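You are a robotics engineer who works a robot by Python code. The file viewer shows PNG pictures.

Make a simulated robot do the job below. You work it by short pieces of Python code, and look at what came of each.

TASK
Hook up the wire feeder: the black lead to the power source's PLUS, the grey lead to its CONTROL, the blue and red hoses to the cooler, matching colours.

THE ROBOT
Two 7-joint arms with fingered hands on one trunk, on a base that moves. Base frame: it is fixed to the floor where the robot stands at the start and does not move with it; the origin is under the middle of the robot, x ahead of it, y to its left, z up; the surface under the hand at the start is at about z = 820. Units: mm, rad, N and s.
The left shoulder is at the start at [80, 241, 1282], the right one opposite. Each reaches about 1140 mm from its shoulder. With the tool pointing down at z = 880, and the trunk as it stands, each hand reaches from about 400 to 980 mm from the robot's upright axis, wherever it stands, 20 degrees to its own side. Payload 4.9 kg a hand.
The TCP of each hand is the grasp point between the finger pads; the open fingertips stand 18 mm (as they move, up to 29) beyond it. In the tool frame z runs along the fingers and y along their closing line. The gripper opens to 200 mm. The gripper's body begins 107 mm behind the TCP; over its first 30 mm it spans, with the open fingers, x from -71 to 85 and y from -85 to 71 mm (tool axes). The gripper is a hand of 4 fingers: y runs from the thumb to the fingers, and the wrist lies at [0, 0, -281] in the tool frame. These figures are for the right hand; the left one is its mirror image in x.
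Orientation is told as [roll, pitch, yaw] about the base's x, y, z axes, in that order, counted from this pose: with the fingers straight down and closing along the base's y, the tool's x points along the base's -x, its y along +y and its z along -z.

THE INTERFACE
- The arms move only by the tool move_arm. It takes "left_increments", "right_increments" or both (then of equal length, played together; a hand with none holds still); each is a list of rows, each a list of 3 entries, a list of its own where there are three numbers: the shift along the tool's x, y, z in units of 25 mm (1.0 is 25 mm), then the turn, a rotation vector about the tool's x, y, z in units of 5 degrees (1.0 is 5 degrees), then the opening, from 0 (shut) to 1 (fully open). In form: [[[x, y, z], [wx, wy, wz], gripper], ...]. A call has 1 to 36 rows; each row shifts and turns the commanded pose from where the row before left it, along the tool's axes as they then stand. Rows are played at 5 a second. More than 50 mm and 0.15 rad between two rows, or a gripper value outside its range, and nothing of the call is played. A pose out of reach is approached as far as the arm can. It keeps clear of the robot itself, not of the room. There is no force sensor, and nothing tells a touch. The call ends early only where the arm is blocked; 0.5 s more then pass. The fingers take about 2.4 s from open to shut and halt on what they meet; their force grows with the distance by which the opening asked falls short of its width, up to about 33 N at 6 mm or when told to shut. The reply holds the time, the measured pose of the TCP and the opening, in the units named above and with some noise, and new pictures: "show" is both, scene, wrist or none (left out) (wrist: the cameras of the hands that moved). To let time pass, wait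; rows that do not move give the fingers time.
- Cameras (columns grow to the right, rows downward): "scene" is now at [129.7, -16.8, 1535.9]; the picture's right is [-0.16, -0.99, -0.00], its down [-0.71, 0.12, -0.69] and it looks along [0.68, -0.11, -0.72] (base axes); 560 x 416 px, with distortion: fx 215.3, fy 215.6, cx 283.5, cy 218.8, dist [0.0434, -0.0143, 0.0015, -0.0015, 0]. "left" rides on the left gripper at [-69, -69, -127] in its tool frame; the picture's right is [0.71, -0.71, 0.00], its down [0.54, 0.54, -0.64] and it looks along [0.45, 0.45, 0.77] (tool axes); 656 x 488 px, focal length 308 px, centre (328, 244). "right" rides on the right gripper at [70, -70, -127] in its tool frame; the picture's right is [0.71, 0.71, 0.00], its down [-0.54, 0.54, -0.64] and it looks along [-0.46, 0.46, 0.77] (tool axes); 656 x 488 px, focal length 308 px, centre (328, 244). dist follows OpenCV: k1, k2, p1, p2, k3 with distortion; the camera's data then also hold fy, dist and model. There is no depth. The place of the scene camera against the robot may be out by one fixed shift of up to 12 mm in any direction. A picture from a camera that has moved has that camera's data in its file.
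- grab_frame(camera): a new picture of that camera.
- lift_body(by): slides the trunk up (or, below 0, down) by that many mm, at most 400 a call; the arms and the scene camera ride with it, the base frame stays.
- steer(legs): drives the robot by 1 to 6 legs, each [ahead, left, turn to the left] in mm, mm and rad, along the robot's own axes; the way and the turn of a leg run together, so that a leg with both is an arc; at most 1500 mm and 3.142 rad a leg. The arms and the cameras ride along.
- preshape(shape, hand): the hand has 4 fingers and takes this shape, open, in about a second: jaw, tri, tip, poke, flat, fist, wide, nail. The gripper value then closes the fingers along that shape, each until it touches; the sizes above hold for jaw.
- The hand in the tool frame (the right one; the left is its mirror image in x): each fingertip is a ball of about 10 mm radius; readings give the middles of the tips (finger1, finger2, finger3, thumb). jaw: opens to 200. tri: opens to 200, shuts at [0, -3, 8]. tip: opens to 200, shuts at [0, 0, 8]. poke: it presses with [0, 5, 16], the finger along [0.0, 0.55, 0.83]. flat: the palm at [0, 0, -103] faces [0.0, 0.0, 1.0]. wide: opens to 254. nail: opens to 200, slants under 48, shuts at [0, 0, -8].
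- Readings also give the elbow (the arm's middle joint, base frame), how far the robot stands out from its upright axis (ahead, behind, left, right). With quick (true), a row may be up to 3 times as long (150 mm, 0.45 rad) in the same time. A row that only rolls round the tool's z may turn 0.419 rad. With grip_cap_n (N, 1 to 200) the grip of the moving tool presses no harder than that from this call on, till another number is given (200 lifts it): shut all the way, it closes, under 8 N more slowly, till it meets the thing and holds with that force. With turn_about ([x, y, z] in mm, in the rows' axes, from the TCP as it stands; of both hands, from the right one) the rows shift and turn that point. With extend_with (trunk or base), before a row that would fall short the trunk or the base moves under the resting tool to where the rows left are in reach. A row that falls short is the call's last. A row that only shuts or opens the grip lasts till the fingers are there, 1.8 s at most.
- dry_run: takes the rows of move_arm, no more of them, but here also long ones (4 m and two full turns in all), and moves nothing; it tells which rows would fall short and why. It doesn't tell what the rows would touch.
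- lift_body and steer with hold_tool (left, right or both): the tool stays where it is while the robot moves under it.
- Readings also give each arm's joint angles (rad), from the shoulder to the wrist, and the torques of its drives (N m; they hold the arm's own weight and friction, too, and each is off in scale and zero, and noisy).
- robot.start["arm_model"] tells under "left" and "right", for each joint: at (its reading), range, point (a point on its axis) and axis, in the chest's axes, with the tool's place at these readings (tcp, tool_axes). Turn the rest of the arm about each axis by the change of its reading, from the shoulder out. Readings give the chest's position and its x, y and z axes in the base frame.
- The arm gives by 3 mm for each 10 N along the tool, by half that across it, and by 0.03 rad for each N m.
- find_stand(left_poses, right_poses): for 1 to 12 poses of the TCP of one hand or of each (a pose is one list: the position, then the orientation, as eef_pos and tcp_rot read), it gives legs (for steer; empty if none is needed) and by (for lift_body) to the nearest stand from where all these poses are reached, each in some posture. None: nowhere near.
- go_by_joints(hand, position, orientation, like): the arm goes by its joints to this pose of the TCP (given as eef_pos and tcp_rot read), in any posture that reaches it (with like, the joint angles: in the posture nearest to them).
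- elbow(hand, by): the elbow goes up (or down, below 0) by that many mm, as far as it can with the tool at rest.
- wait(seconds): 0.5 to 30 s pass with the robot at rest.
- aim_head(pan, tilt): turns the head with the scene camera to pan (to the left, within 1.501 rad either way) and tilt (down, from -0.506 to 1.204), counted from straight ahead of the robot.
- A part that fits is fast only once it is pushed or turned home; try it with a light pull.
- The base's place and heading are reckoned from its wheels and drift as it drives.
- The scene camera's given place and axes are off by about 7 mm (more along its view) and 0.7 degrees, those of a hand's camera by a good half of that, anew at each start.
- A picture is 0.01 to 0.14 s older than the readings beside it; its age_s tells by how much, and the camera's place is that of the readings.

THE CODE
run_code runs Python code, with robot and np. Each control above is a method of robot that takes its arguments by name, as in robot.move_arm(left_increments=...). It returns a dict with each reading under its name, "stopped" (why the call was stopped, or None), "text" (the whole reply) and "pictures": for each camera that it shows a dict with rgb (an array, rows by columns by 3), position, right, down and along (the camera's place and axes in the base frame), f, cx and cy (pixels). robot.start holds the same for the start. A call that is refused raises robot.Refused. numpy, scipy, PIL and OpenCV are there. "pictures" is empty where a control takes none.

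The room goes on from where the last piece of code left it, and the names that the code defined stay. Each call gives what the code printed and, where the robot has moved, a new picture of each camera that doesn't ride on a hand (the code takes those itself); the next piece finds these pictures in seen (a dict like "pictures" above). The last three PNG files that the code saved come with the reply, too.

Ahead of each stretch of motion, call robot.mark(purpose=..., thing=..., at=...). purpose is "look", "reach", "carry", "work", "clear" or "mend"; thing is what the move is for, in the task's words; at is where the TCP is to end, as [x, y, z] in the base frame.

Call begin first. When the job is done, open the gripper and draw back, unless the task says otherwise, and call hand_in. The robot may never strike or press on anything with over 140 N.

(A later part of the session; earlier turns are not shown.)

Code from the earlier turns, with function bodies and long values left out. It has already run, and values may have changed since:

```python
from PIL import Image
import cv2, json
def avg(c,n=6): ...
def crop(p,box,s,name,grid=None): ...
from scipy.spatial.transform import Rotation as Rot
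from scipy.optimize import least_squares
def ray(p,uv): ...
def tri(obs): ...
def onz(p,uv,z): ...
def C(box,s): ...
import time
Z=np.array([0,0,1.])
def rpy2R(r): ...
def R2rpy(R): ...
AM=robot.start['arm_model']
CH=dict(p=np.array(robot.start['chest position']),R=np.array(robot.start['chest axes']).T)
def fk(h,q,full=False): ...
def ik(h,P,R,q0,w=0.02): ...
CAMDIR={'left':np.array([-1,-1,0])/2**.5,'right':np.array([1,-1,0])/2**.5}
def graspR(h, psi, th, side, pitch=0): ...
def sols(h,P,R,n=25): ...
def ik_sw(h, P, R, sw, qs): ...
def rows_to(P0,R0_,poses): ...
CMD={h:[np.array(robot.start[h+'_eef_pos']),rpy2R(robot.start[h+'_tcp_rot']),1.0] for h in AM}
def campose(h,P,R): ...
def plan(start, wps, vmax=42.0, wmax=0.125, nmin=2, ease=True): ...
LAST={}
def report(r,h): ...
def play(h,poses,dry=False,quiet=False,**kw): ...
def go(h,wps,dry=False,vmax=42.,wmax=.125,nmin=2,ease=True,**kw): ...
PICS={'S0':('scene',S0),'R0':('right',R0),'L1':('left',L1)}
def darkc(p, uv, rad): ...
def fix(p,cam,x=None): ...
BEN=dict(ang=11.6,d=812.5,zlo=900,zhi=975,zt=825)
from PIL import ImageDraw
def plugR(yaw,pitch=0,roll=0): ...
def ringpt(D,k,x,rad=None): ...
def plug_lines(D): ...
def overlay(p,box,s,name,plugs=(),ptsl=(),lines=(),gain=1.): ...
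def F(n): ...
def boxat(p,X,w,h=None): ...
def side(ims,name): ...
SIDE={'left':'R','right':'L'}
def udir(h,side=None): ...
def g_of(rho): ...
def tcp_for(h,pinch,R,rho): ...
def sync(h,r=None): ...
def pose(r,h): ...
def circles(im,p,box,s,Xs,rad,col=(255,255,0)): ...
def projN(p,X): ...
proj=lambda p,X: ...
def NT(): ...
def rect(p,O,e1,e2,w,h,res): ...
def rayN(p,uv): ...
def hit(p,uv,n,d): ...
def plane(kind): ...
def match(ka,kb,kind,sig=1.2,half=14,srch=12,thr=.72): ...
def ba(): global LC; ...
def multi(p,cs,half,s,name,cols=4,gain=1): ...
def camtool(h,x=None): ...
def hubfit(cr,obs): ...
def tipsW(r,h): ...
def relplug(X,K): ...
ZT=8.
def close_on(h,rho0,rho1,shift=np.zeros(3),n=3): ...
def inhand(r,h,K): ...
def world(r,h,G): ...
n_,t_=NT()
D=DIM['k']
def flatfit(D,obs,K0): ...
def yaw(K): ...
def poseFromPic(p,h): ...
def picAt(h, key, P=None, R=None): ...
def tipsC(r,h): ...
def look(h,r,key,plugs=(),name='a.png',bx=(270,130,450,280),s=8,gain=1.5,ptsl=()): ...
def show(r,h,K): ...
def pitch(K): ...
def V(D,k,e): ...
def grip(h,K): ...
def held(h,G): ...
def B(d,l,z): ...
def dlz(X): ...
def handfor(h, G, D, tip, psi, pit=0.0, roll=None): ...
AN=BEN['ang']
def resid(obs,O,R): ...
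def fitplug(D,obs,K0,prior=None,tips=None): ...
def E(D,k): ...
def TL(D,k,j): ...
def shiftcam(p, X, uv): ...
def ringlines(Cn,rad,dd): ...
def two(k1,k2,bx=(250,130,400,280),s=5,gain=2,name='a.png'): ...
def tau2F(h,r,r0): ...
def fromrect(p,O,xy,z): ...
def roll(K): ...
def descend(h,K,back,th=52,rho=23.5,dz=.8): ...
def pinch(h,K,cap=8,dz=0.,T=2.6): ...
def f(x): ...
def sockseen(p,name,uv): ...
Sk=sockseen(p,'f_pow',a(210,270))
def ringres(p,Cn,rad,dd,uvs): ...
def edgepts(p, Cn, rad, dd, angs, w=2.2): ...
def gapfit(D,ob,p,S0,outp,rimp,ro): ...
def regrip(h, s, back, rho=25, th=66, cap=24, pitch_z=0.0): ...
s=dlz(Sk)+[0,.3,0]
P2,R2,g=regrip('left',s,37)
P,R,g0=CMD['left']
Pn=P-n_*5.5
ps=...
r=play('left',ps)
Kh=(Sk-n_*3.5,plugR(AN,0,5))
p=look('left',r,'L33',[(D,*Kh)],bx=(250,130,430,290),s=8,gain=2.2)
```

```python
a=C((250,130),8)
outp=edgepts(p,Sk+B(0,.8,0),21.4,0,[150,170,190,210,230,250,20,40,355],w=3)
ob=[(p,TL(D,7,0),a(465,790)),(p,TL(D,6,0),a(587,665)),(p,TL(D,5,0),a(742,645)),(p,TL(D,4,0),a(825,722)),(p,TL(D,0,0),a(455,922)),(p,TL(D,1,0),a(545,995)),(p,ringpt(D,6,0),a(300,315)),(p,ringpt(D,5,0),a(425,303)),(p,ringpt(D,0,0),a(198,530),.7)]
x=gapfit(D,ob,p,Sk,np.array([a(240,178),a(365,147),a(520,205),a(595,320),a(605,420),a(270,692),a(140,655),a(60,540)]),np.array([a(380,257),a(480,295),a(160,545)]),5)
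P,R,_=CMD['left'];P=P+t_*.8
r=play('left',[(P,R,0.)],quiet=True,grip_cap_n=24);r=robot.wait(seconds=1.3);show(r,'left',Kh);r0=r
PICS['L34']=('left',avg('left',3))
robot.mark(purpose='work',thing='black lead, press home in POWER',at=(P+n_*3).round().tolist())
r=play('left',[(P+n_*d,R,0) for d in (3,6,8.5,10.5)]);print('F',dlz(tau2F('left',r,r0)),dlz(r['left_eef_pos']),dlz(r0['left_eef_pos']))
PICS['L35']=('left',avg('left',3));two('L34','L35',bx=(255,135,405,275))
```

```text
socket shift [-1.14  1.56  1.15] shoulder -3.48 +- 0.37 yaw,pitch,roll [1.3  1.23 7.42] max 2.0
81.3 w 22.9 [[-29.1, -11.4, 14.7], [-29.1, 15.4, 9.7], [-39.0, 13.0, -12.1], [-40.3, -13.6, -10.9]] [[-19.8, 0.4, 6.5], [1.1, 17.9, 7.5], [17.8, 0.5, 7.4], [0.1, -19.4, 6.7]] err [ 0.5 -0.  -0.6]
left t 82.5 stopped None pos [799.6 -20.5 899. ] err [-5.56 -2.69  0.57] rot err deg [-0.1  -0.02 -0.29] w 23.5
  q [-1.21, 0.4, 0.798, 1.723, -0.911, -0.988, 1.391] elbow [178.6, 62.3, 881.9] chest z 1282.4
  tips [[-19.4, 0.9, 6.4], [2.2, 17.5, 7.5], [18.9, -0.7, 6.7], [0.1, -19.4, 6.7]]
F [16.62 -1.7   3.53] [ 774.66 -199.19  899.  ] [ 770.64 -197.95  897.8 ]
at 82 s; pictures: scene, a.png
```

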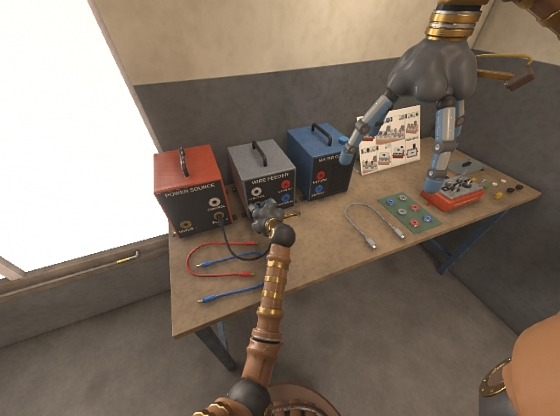

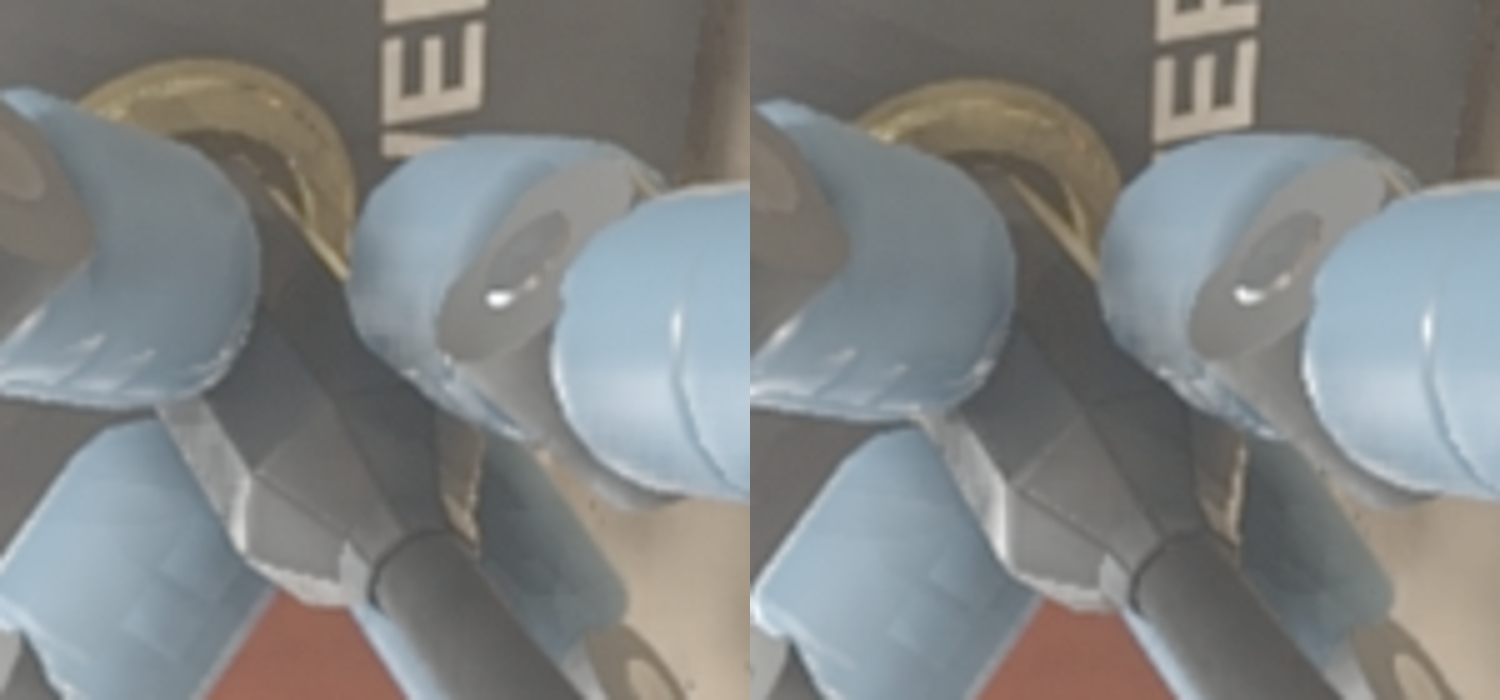

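```python
P,R,_=CMD['left']
r=play('left',[(P+n_*d,R,0) for d in (2,4)],quiet=True);print('F',dlz(tau2F('left',r,r0)),dlz(r['left_eef_pos']),dlz(CMD['left'][0]))
PICS['L36']=('left',avg('left',3))
robot.mark(purpose='work',thing='black lead, light pull at POWER',at=(P-n_*7).round().tolist())
r=play('left',[(P+n_*d,R,0) for d in (0,-5,-9.5)],quiet=True);print('F',dlz(tau2F('left',r,r0)),dlz(r['left_eef_pos']),dlz(CMD['left'][0]))
PICS['L37']=('left',avg('left',3))
side([overlay(PICS[k][1],(265,135,365,265),5,None,gain=2) for k in ('L35','L36','L37')],'a.png')
```

```text
F [28.   -5.82  2.7 ] [ 775.42 -198.13  898.8 ] [ 784.68 -197.82  898.43]
F [-7.1   0.64  2.49] [ 774.28 -196.84  898.7 ] [ 771.18 -197.82  898.43]
at 84 s; pictures: scene, a.png
```

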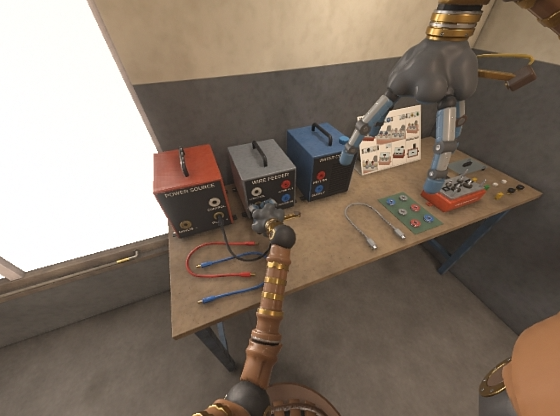

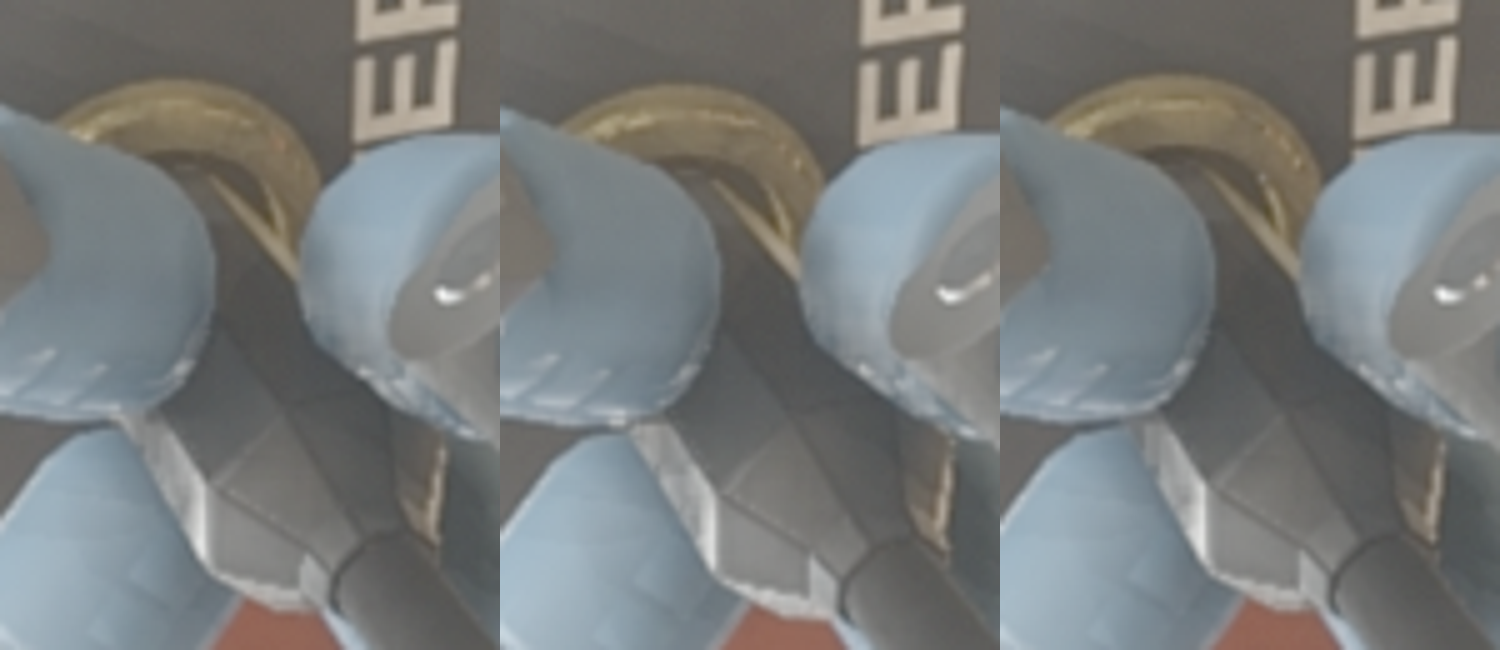

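```python
PICS['S37']=('scene',avg('scene',5));ps_=F('S37');pr=fix(avg('right',4),'right')
O_=B(837.93,-450,820.97);side([Image.fromarray(cv2.resize(rect(q_,O_,-t_,-n_,420,440,1.),None,fx=1.8,fy=1.8)) for q_ in (pr,F('S0'))],'a.png')
CH0=dict(p=np.array(robot.start['chest position']),R=np.array(robot.start['chest axes']).T)
def setbase(bx,by,hd,dz):
    Rz=Rot.from_euler('z',hd).as_matrix();CH['p']=Rz@CH0['p']+[bx,by,dz];CH['R']=Rz@CH0['R']
def track(h,path,qs,wreg=.03):
    rg=np.array(AM[h]['range']);out=[]
    for P_,R_ in path:
        q0_=qs.copy()
        def f(q):
            p_,r_=fk(h,q);m=np.minimum(q-rg[:,0],rg[:,1]-q)
            return np.r_[(p_-P_)/20,Rot.from_matrix(r_@R_.T).as_rotvec()*15,wreg*5*(q-q0_),.6*np.maximum(0,.35-m)]
        s_=least_squares(f,np.clip(qs,rg[:,0]+.01,rg[:,1]-.01),bounds=(rg[:,0],rg[:,1]),max_nfev=25);qs=s_.x
        out.append((qs,np.min(np.minimum(qs-rg[:,0],rg[:,1]-qs)),np.linalg.norm(s_.fun[:6])*20,fk(h,qs,True)[2][3]))
    return out
key=[(B(515,-712,858),193),(B(560,-715,880),223),(B(630,-700,900),253),(B(680,-650,920),283),(B(700,-500,950),313),(B(715,-300,985),343),(B(740,-28,995),373),(B(790,-28,995),373)]
path=[(P_,graspR('right',ps,50,'L')) for P_,ps in key]
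t0=time.time()
for bx,by,dz in [(100,-250,100),(120,-200,200),(130,-300,0)]:
    setbase(bx,by,0,dz);print('base',bx,by,dz)
    for mg,q,e in sols('right',*path[0],16)[:3]:
        o=track('right',path,q);print('  ',q,'margins',np.array([x[1] for x in o]),'err',round(max(x[2] for x in o),1),'\n      end',o[-1][0],o[0][3].round(),o[-1][3].round())
setbase(0,0,0,0);print(time.time()-t0)
```

```text
base 100 -250 100
   [-0.42  1.4   2.2   1.12  0.78  1.55  0.08] margins [0.37 0.41 0.43 0.39 0.34 0.33 0.28 0.27] err 0.1 
      end [-1.46  1.7   2.3   1.29  0.18  0.11 -1.28] [ 592. -342. 1281.] [ 260.  -50. 1410.]
   [-0.52  1.21  1.86  1.12  1.13  1.74 -0.05] margins [0.32 0.53 0.7  0.64 0.48 0.32 0.28 0.33] err 0.1 
      end [-1.49  1.66  2.23  1.29  0.61  0.13 -1.65] [ 568. -322. 1230.] [ 249.  -48. 1397.]
   [-0.33  1.5   2.41  1.12  0.56  1.46  0.19] margins [0.32 0.36 0.38 0.35 0.33 0.32 0.27 0.26] err 0.1 
      end [-1.46  1.7   2.3   1.29  0.13  0.11 -1.23] [ 596. -348. 1290.] [ 261.  -51. 1412.]
base 120 -200 200
   [ 0.54  1.23 -2.24  0.91 -1.28  1.7   0.95] margins [0.31 0.3  0.31 0.32 0.32 0.35 0.34 0.36] err 0.0 
      end [-0.41  1.48 -2.2   1.35 -2.5   1.16 -0.28] [ 572. -626. 1309.] [ 594. -234. 1419.]
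   [-0.39  1.01  1.75  0.91  1.3   1.72  0.01] margins [0.33 0.52 0.78 0.73 0.36 0.18 0.14 0.29] err 0.2 
      end [-1.58  1.43  2.13  1.35  1.87  0.13 -2.66] [ 569. -337. 1247.] [ 233.   -1. 1399.]
   [ 0.6   1.15 -2.04  0.91 -1.49  1.81  0.97] margins [0.29 0.3  0.31 0.32 0.32 0.35 0.34 0.36] err 0.0 
      end [-0.41  1.48 -2.2   1.35 -2.5   1.16 -0.28] [ 569. -628. 1306.] [ 594. -234. 1419.]
base 130 -300 0
   [-0.59  1.61  2.21  1.43  0.71  1.53  0.03] margins [0.35 0.39 0.41 0.4  0.34 0.25 0.25 0.3 ] err 0.1 
      end [-1.52  1.83  2.26  1.27  0.18  0.27 -1.33] [ 602. -321. 1275.] [ 263. -104. 1369.]
   [ 0.48  1.69 -2.35  1.43  2.29 -1.62 -1.96] margins [0.31 0.26 0.26 0.3  0.17 0.   0.   0.  ] err 75.9 
      end [-0.67  1.98 -2.57  1.52  0.91 -0.95 -3.  ] [ 613. -741. 1285.] [ 528. -259. 1427.]
   [-0.73  1.28  1.78  1.43  1.11  1.83 -0.21] margins [0.3  0.51 0.7  0.63 0.36 0.2  0.22 0.33] err 0.1 
      end [-1.54  1.81  2.23  1.27  0.3   0.28 -1.42] [ 573. -290. 1199.] [ 258. -102. 1363.]
19.591830015182495
at 84 s; pictures: a.png
```

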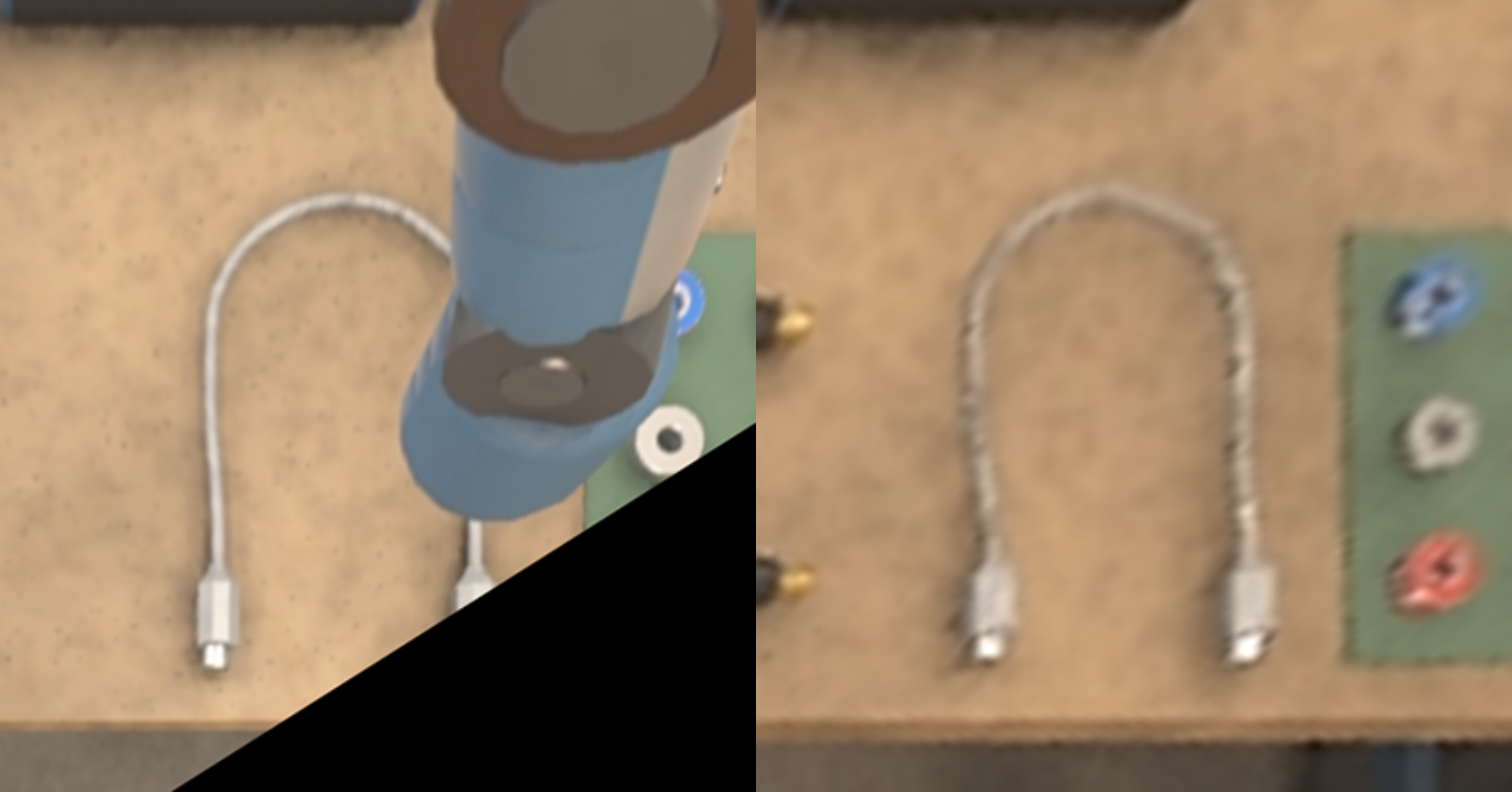

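```python
print(BEN,ZT,CAMDIR)
PICS['S38']=('scene',avg('scene',6));PICS['R38']=('right',avg('right',6))
crop(PICS['S38'][1],(0,0,560,416),2.4,'a.png');crop(PICS['R38'][1],(0,0,656,488),2,'b.png')
```

```text
{'ang': np.float64(12.951360284152186), 'd': np.float64(815.1248940192262), 'zlo': np.float64(896.408330235887), 'zhi': np.float64(971.4440919413305), 'zt': np.float64(820.9675758598723), 'dp': np.float64(815.929370756177)} 8.0 {'left': array([-0.71, -0.71,  0.  ]), 'right': array([ 0.71, -0.71,  0.  ])}
at 84 s; pictures: a.png, b.png
```

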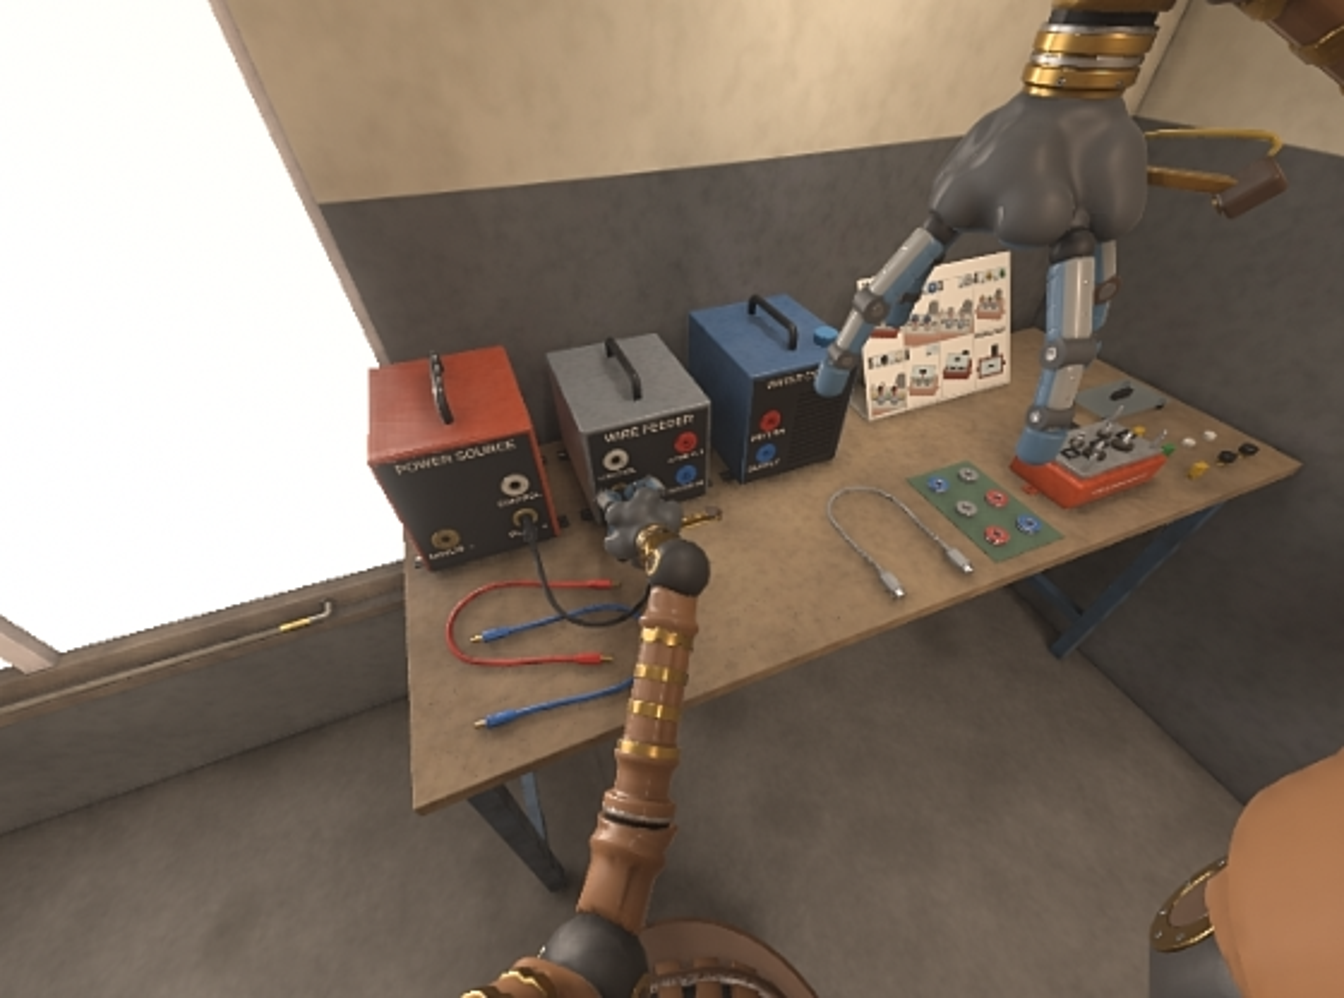

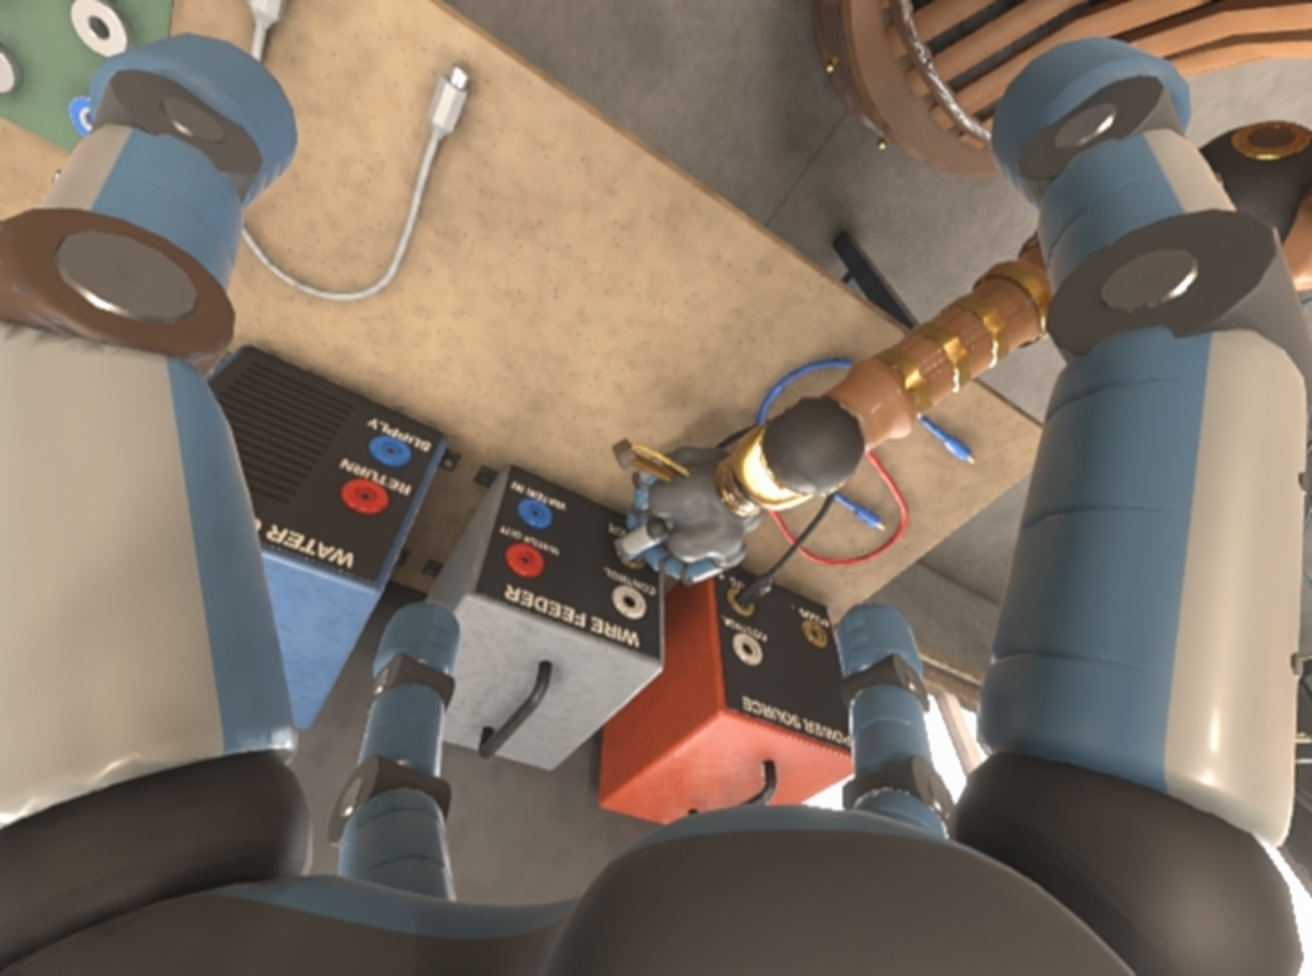

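```python
r=LAST['r'];print(r['text'])
print(np.array(AM['left']['range']),np.array(AM['right']['range']))
print(CH,CH0)
ql=np.array(r['left_joint angles']);qr=np.array(r['right_joint angles'])
print([p.round() for p in fk('left',ql,True)[2]]);print([p.round() for p in fk('right',qr,True)[2]])
```

```text
time_s: 84.0
left_eef_pos: [798.7, -18.3, 898.7]
left_tcp_rot: [1.016, -0.707, -0.968]
left_grip_width: 23.5
left_shape: jaw
left_fingertips: [[-19.2, 0.6, 6.5], [2.3, 17.0, 7.2], [17.3, -1.3, 7.6], [0.1, -19.4, 6.7]]
left_joint angles: [-1.215, 0.391, 0.794, 1.73, -0.916, -0.99, 1.401]
left_joint torques: [-2.69, 22.39, -7.75, 14.17, -0.56, 0.75, 0.09]
left_elbow: [177.7, 68.4, 879.7]
right_eef_pos: [500.3, -314.1, 1302.7]
right_tcp_rot: [0.001, 0.001, 0.0]
right_grip_width: 199.5
right_shape: jaw
right_fingertips: [[108.4, 0.2, 7.5], [-1.3, 109.2, 9.0], [-109.1, -0.3, 8.4], [0.1, -110.6, 8.0]]
right_joint angles: [1.131, 1.765, -0.941, 2.054, 2.075, -2.007, -0.471]
right_joint torques: [-0.01, 25.13, 11.97, -4.74, 0.1, 0.04, 0.07]
right_elbow: [298.0, -622.0, 1394.4]
left joints allow a turn about the tool's z of: [4.538, -2.967]
trunk travel left (down, up): [-300.0, 540.0]
robot x, y, heading: [-0.1, -0.7, -0.003]
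stands out: [825.0, 300.0, 339.0, 705.0]
chest position: [5.8, -2.5, 1283.6]
chest axes: [[1.0, 0.0002, -0.0043], [-0.0002, 1.0, 0.0024], [0.0043, -0.0024, 1.0]]
head pan, tilt: [-0.164, 0.801]
[[-1.87  1.87]
 [-1.15  2.16]
 [-2.57  2.57]
 [ 0.03  2.57]
 [-2.86  2.86]
 [-2.01  2.01]
 [-3.    3.  ]] [[-1.87  1.87]
 [-1.15  2.16]
 [-2.57  2.57]
 [ 0.03  2.57]
 [-2.86  2.86]
 [-2.01  2.01]
 [-3.    3.  ]]
{'p': array([   5.9,   -1.6, 1281.8]), 'R': array([[ 1.,  0.,  0.],
       [ 0.,  1., -0.],
       [-0.,  0.,  1.]])} {'p': array([   5.9,   -1.6, 1281.8]), 'R': array([[ 1.,  0.,  0.],
       [ 0.,  1., -0.],
       [-0.,  0.,  1.]])}
[array([  81.,  241., 1392.]), array([  81.,  240., 1282.]), array([  98.,  193., 1158.]), array([177.,  66., 880.]), array([302.,   9., 898.]), array([ 544.,  -74., 1013.]), array([607., -60., 985.])]
[array([  81., -241., 1392.]), array([  81., -241., 1282.]), array([ 137., -360., 1308.]), array([ 296., -620., 1392.]), array([ 378., -537., 1466.]), array([ 494., -310., 1585.]), array([ 494., -310., 1515.])]
at 84 s; pictures: none, as the robot has not moved
```

```python
h='left';P0,R0,_=CMD[h];g=g_of(26)
def tryp(h,wps,q0,start=None):
    ps=plan(start or CMD[h],wps);o=track(h,[(p,r) for p,r,_ in ps[1::2]+ps[-1:]],np.array(q0))
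    print(len(ps),'min margin',round(min(x[1] for x in o),2),'max err',round(max(x[2] for x in o),1),'end q',o[-1][0].round(2),'elbow',o[-1][3].round())
    return o
for end,psi,th in [(B(600,330,1060),-15,55),(B(560,480,1060),-15,50),(B(600,520,1050),-30,50)]:
    wps=[(B(756,-198,938),R0,g),(B(700,-130,1010),graspR(h,AN,62,'R'),g),(end,graspR(h,psi,th,'R'),g)]
    o=tryp(h,wps,ql);print(end.round())
go(h,wps,dry=True)
```

```text
17 min margin 0.0 max err 59.9 end q [ 1.19  0.25 -0.28  2.5   1.01 -1.93  0.42] elbow [147. 373. 858.]
[ 511.  456. 1060.]
21 min margin 0.0 max err 74.1 end q [ 0.26  2.    1.95  2.28 -1.33 -1.82 -1.96] elbow [ 470.  385. 1453.]
[ 438.  593. 1060.]
22 min margin 0.0 max err 57.9 end q [ 1.7   0.65 -0.65  1.96  1.44 -1.88  0.07] elbow [ 68. 537. 945.]
[ 468.  641. 1050.]
22 ['left hand would fall short: row 9, 10, 11, 12, 13, 14, 15, 16, 17, 18, 19, 20, 21, 22 (row 9: joint 4 at its end (1 is at the shoulder); short by 3.0 mm and 0.0 rad; another posture of the arm reaches the last pose; with extend_with the robot looks for a place from which the rows are in reach)']
at 84 s; pictures: scene
```

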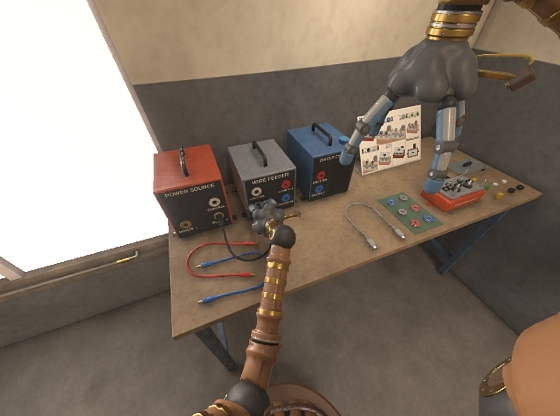

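```python
def ortho(p,d0=820,d1=420,l0=200,l1=-400,z=825,s=2.,gain=1.3,grid=50):
    O=B(d0,l0,z);w,hh=int((l0-l1)*s),int((d0-d1)*s);I=rect(p,O,-t_,-n_,w,hh,1/s)
    im=Image.fromarray((255*(I/255.)**(1/gain)).astype(np.uint8));dr=ImageDraw.Draw(im)
    for l in range(int(np.ceil(l1/grid))*grid,l0+1,grid):
        x=(l0-l)*s;dr.line([(x,0),(x,8)],fill=(255,255,0));dr.text((x+2,8),str(l),fill=(255,255,0))
        for d in range(int(np.ceil(d1/grid))*grid,d0+1,grid):
            y=(d0-d)*s;dr.line([(x-3,y),(x+3,y)],fill=(0,255,255));dr.line([(x,y-3),(x,y+3)],fill=(0,255,255))
    for d in range(int(np.ceil(d1/grid))*grid,d0+1,grid):
        y=(d0-d)*s;dr.text((2,y-5),str(d),fill=(255,255,0))
    return im
ortho(F('S0')).save('a.png');ortho(F('S38')).save('b.png');ortho(F('R38')).save('c.png')
```

```text
at 84 s; pictures: a.png, b.png, c.png
```

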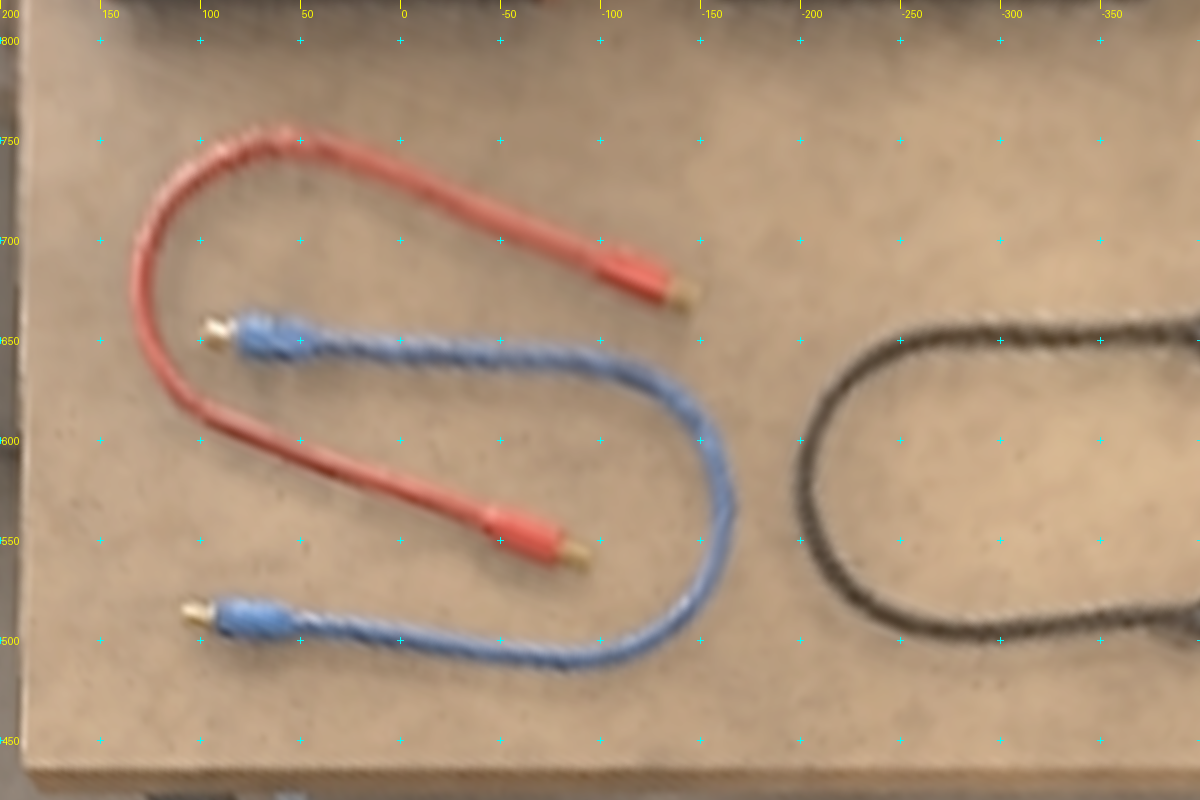

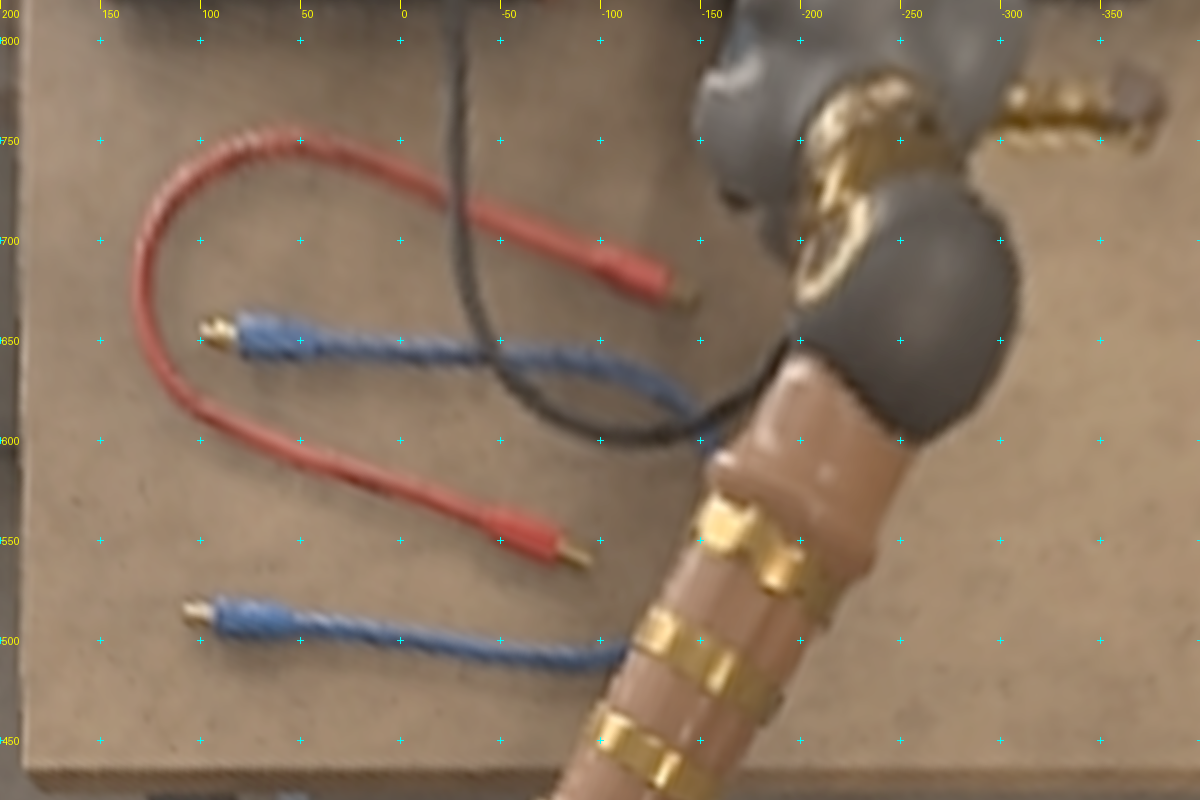

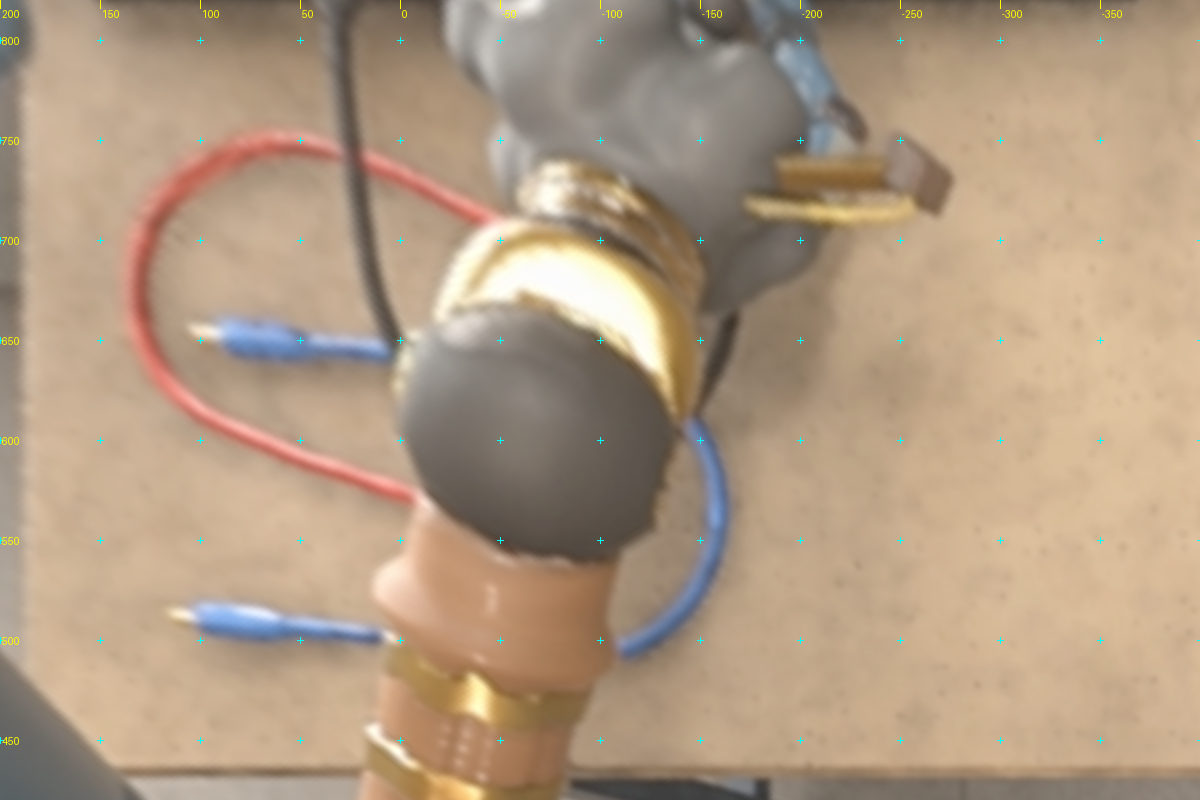

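```python
for mid,end,psi,th in [(B(735,100,1010),B(680,480,1030),-20,50),(B(735,100,1020),B(660,480,1000),-5,55),(B(740,100,1030),B(700,450,1030),-35,55)]:
    wps=[(B(757,-198,938),R0,g),(B(738,-140,1000),graspR(h,AN-8,62,'R'),g),(mid+Z*20,graspR(h,(AN+psi)/2-10,56,'R'),g),(end,graspR(h,psi,th,'R'),g)]
    o=tryp(h,wps,ql);print(end.round());go(h,wps,dry=True)
```

```text
20 min margin 0.09 max err 0.2 end q [ 1.57  0.59 -0.67  2.    1.2  -1.73  0.22] elbow [108. 515. 928.]
[ 555.  620. 1030.]
20 ['every row is in reach']
20 min margin 0.15 max err 0.2 end q [ 1.19  0.29 -0.15  2.18  0.89 -1.78  0.19] elbow [149. 392. 865.]
[ 536.  616. 1000.]
20 ['every row is in reach']
20 min margin 0.12 max err 0.2 end q [ 1.54  0.66 -0.73  1.85  1.42 -1.69  0.02] elbow [116. 538. 947.]
[ 581.  595. 1030.]
20 ['every row is in reach']
at 84 s; pictures: scene
```

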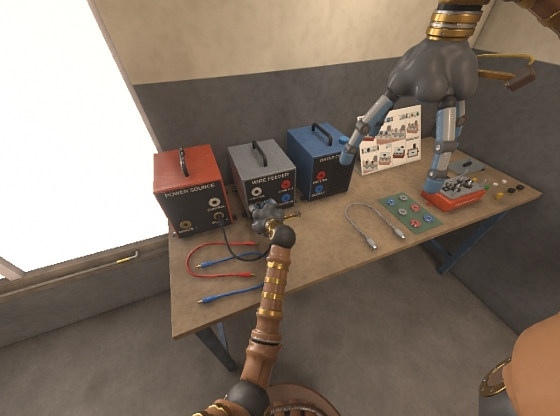

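```python
h='left';end=B(660,480,1000)
robot.mark(purpose='clear',thing='black lead',at=end.round().tolist())
P0,R0,_=CMD[h];g=g_of(27);Pn=P0+n_*2.5
r=play(h,[(Pn,R0,g)]*5)
```

```text
left t 85.3 stopped None pos [798.3 -18.4 898.8] err [-0.04  0.98  0.37] rot err deg [-0.17 -0.23 -0.18] w 56.3
  q [-1.213, 0.394, 0.794, 1.73, -0.911, -0.991, 1.396] elbow [174.7, 66.5, 881.0] chest z 1281.1
  tips [[-36.9, 1.2, 7.9], [-0.2, 37.6, 7.8], [36.9, 0.0, 8.2], [-0.5, -38.8, 7.8]]
at 85 s; pictures: scene
```

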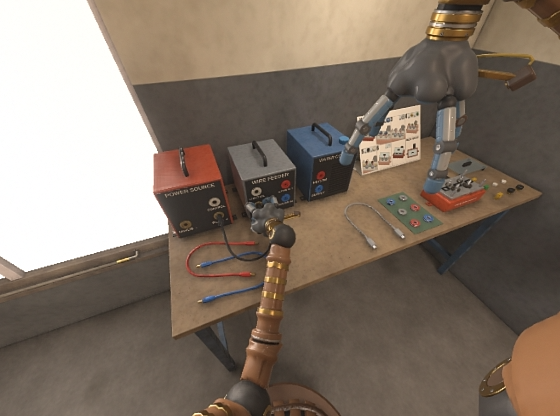

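```python
wps=[(B(760,-198,940),R0,g),(B(738,-140,1000),graspR(h,AN-8,62,'R'),g),(B(735,100,1040),graspR(h,-6,56,'R'),g),(end,graspR(h,-5,55,'R'),g_of(24))]
r=go(h,wps);ql=np.array(r['left_joint angles'])
PICS['S39']=('scene',avg('scene',8));PICS['R39']=('right',avg('right',8));PICS['L39']=('left',avg('left',4))
crop(PICS['S39'][1],(140,120,440,330),4,'a.png');crop(PICS['R39'][1],(0,0,656,488),2,'b.png');crop(PICS['L39'][1],(0,0,656,488),1.5,'c.png')
```

```text
left t 90.3 stopped None pos [535.8 616.4 998. ] err [ 0.17  0.69 -2.  ] rot err deg [-0.02  0.01 -0.22] w 49.1
  q [0.307, 0.41, 0.88, 2.182, 0.672, -2.016, -0.068] elbow [263.1, 331.6, 884.5] chest z 1282.1
  tips [[-34.3, 0.4, 7.6], [0.2, 32.8, 7.8], [33.8, 0.7, 7.9], [0.3, -33.9, 8.7]]
at 90 s; pictures: scene, a.png, b.png, c.png
```

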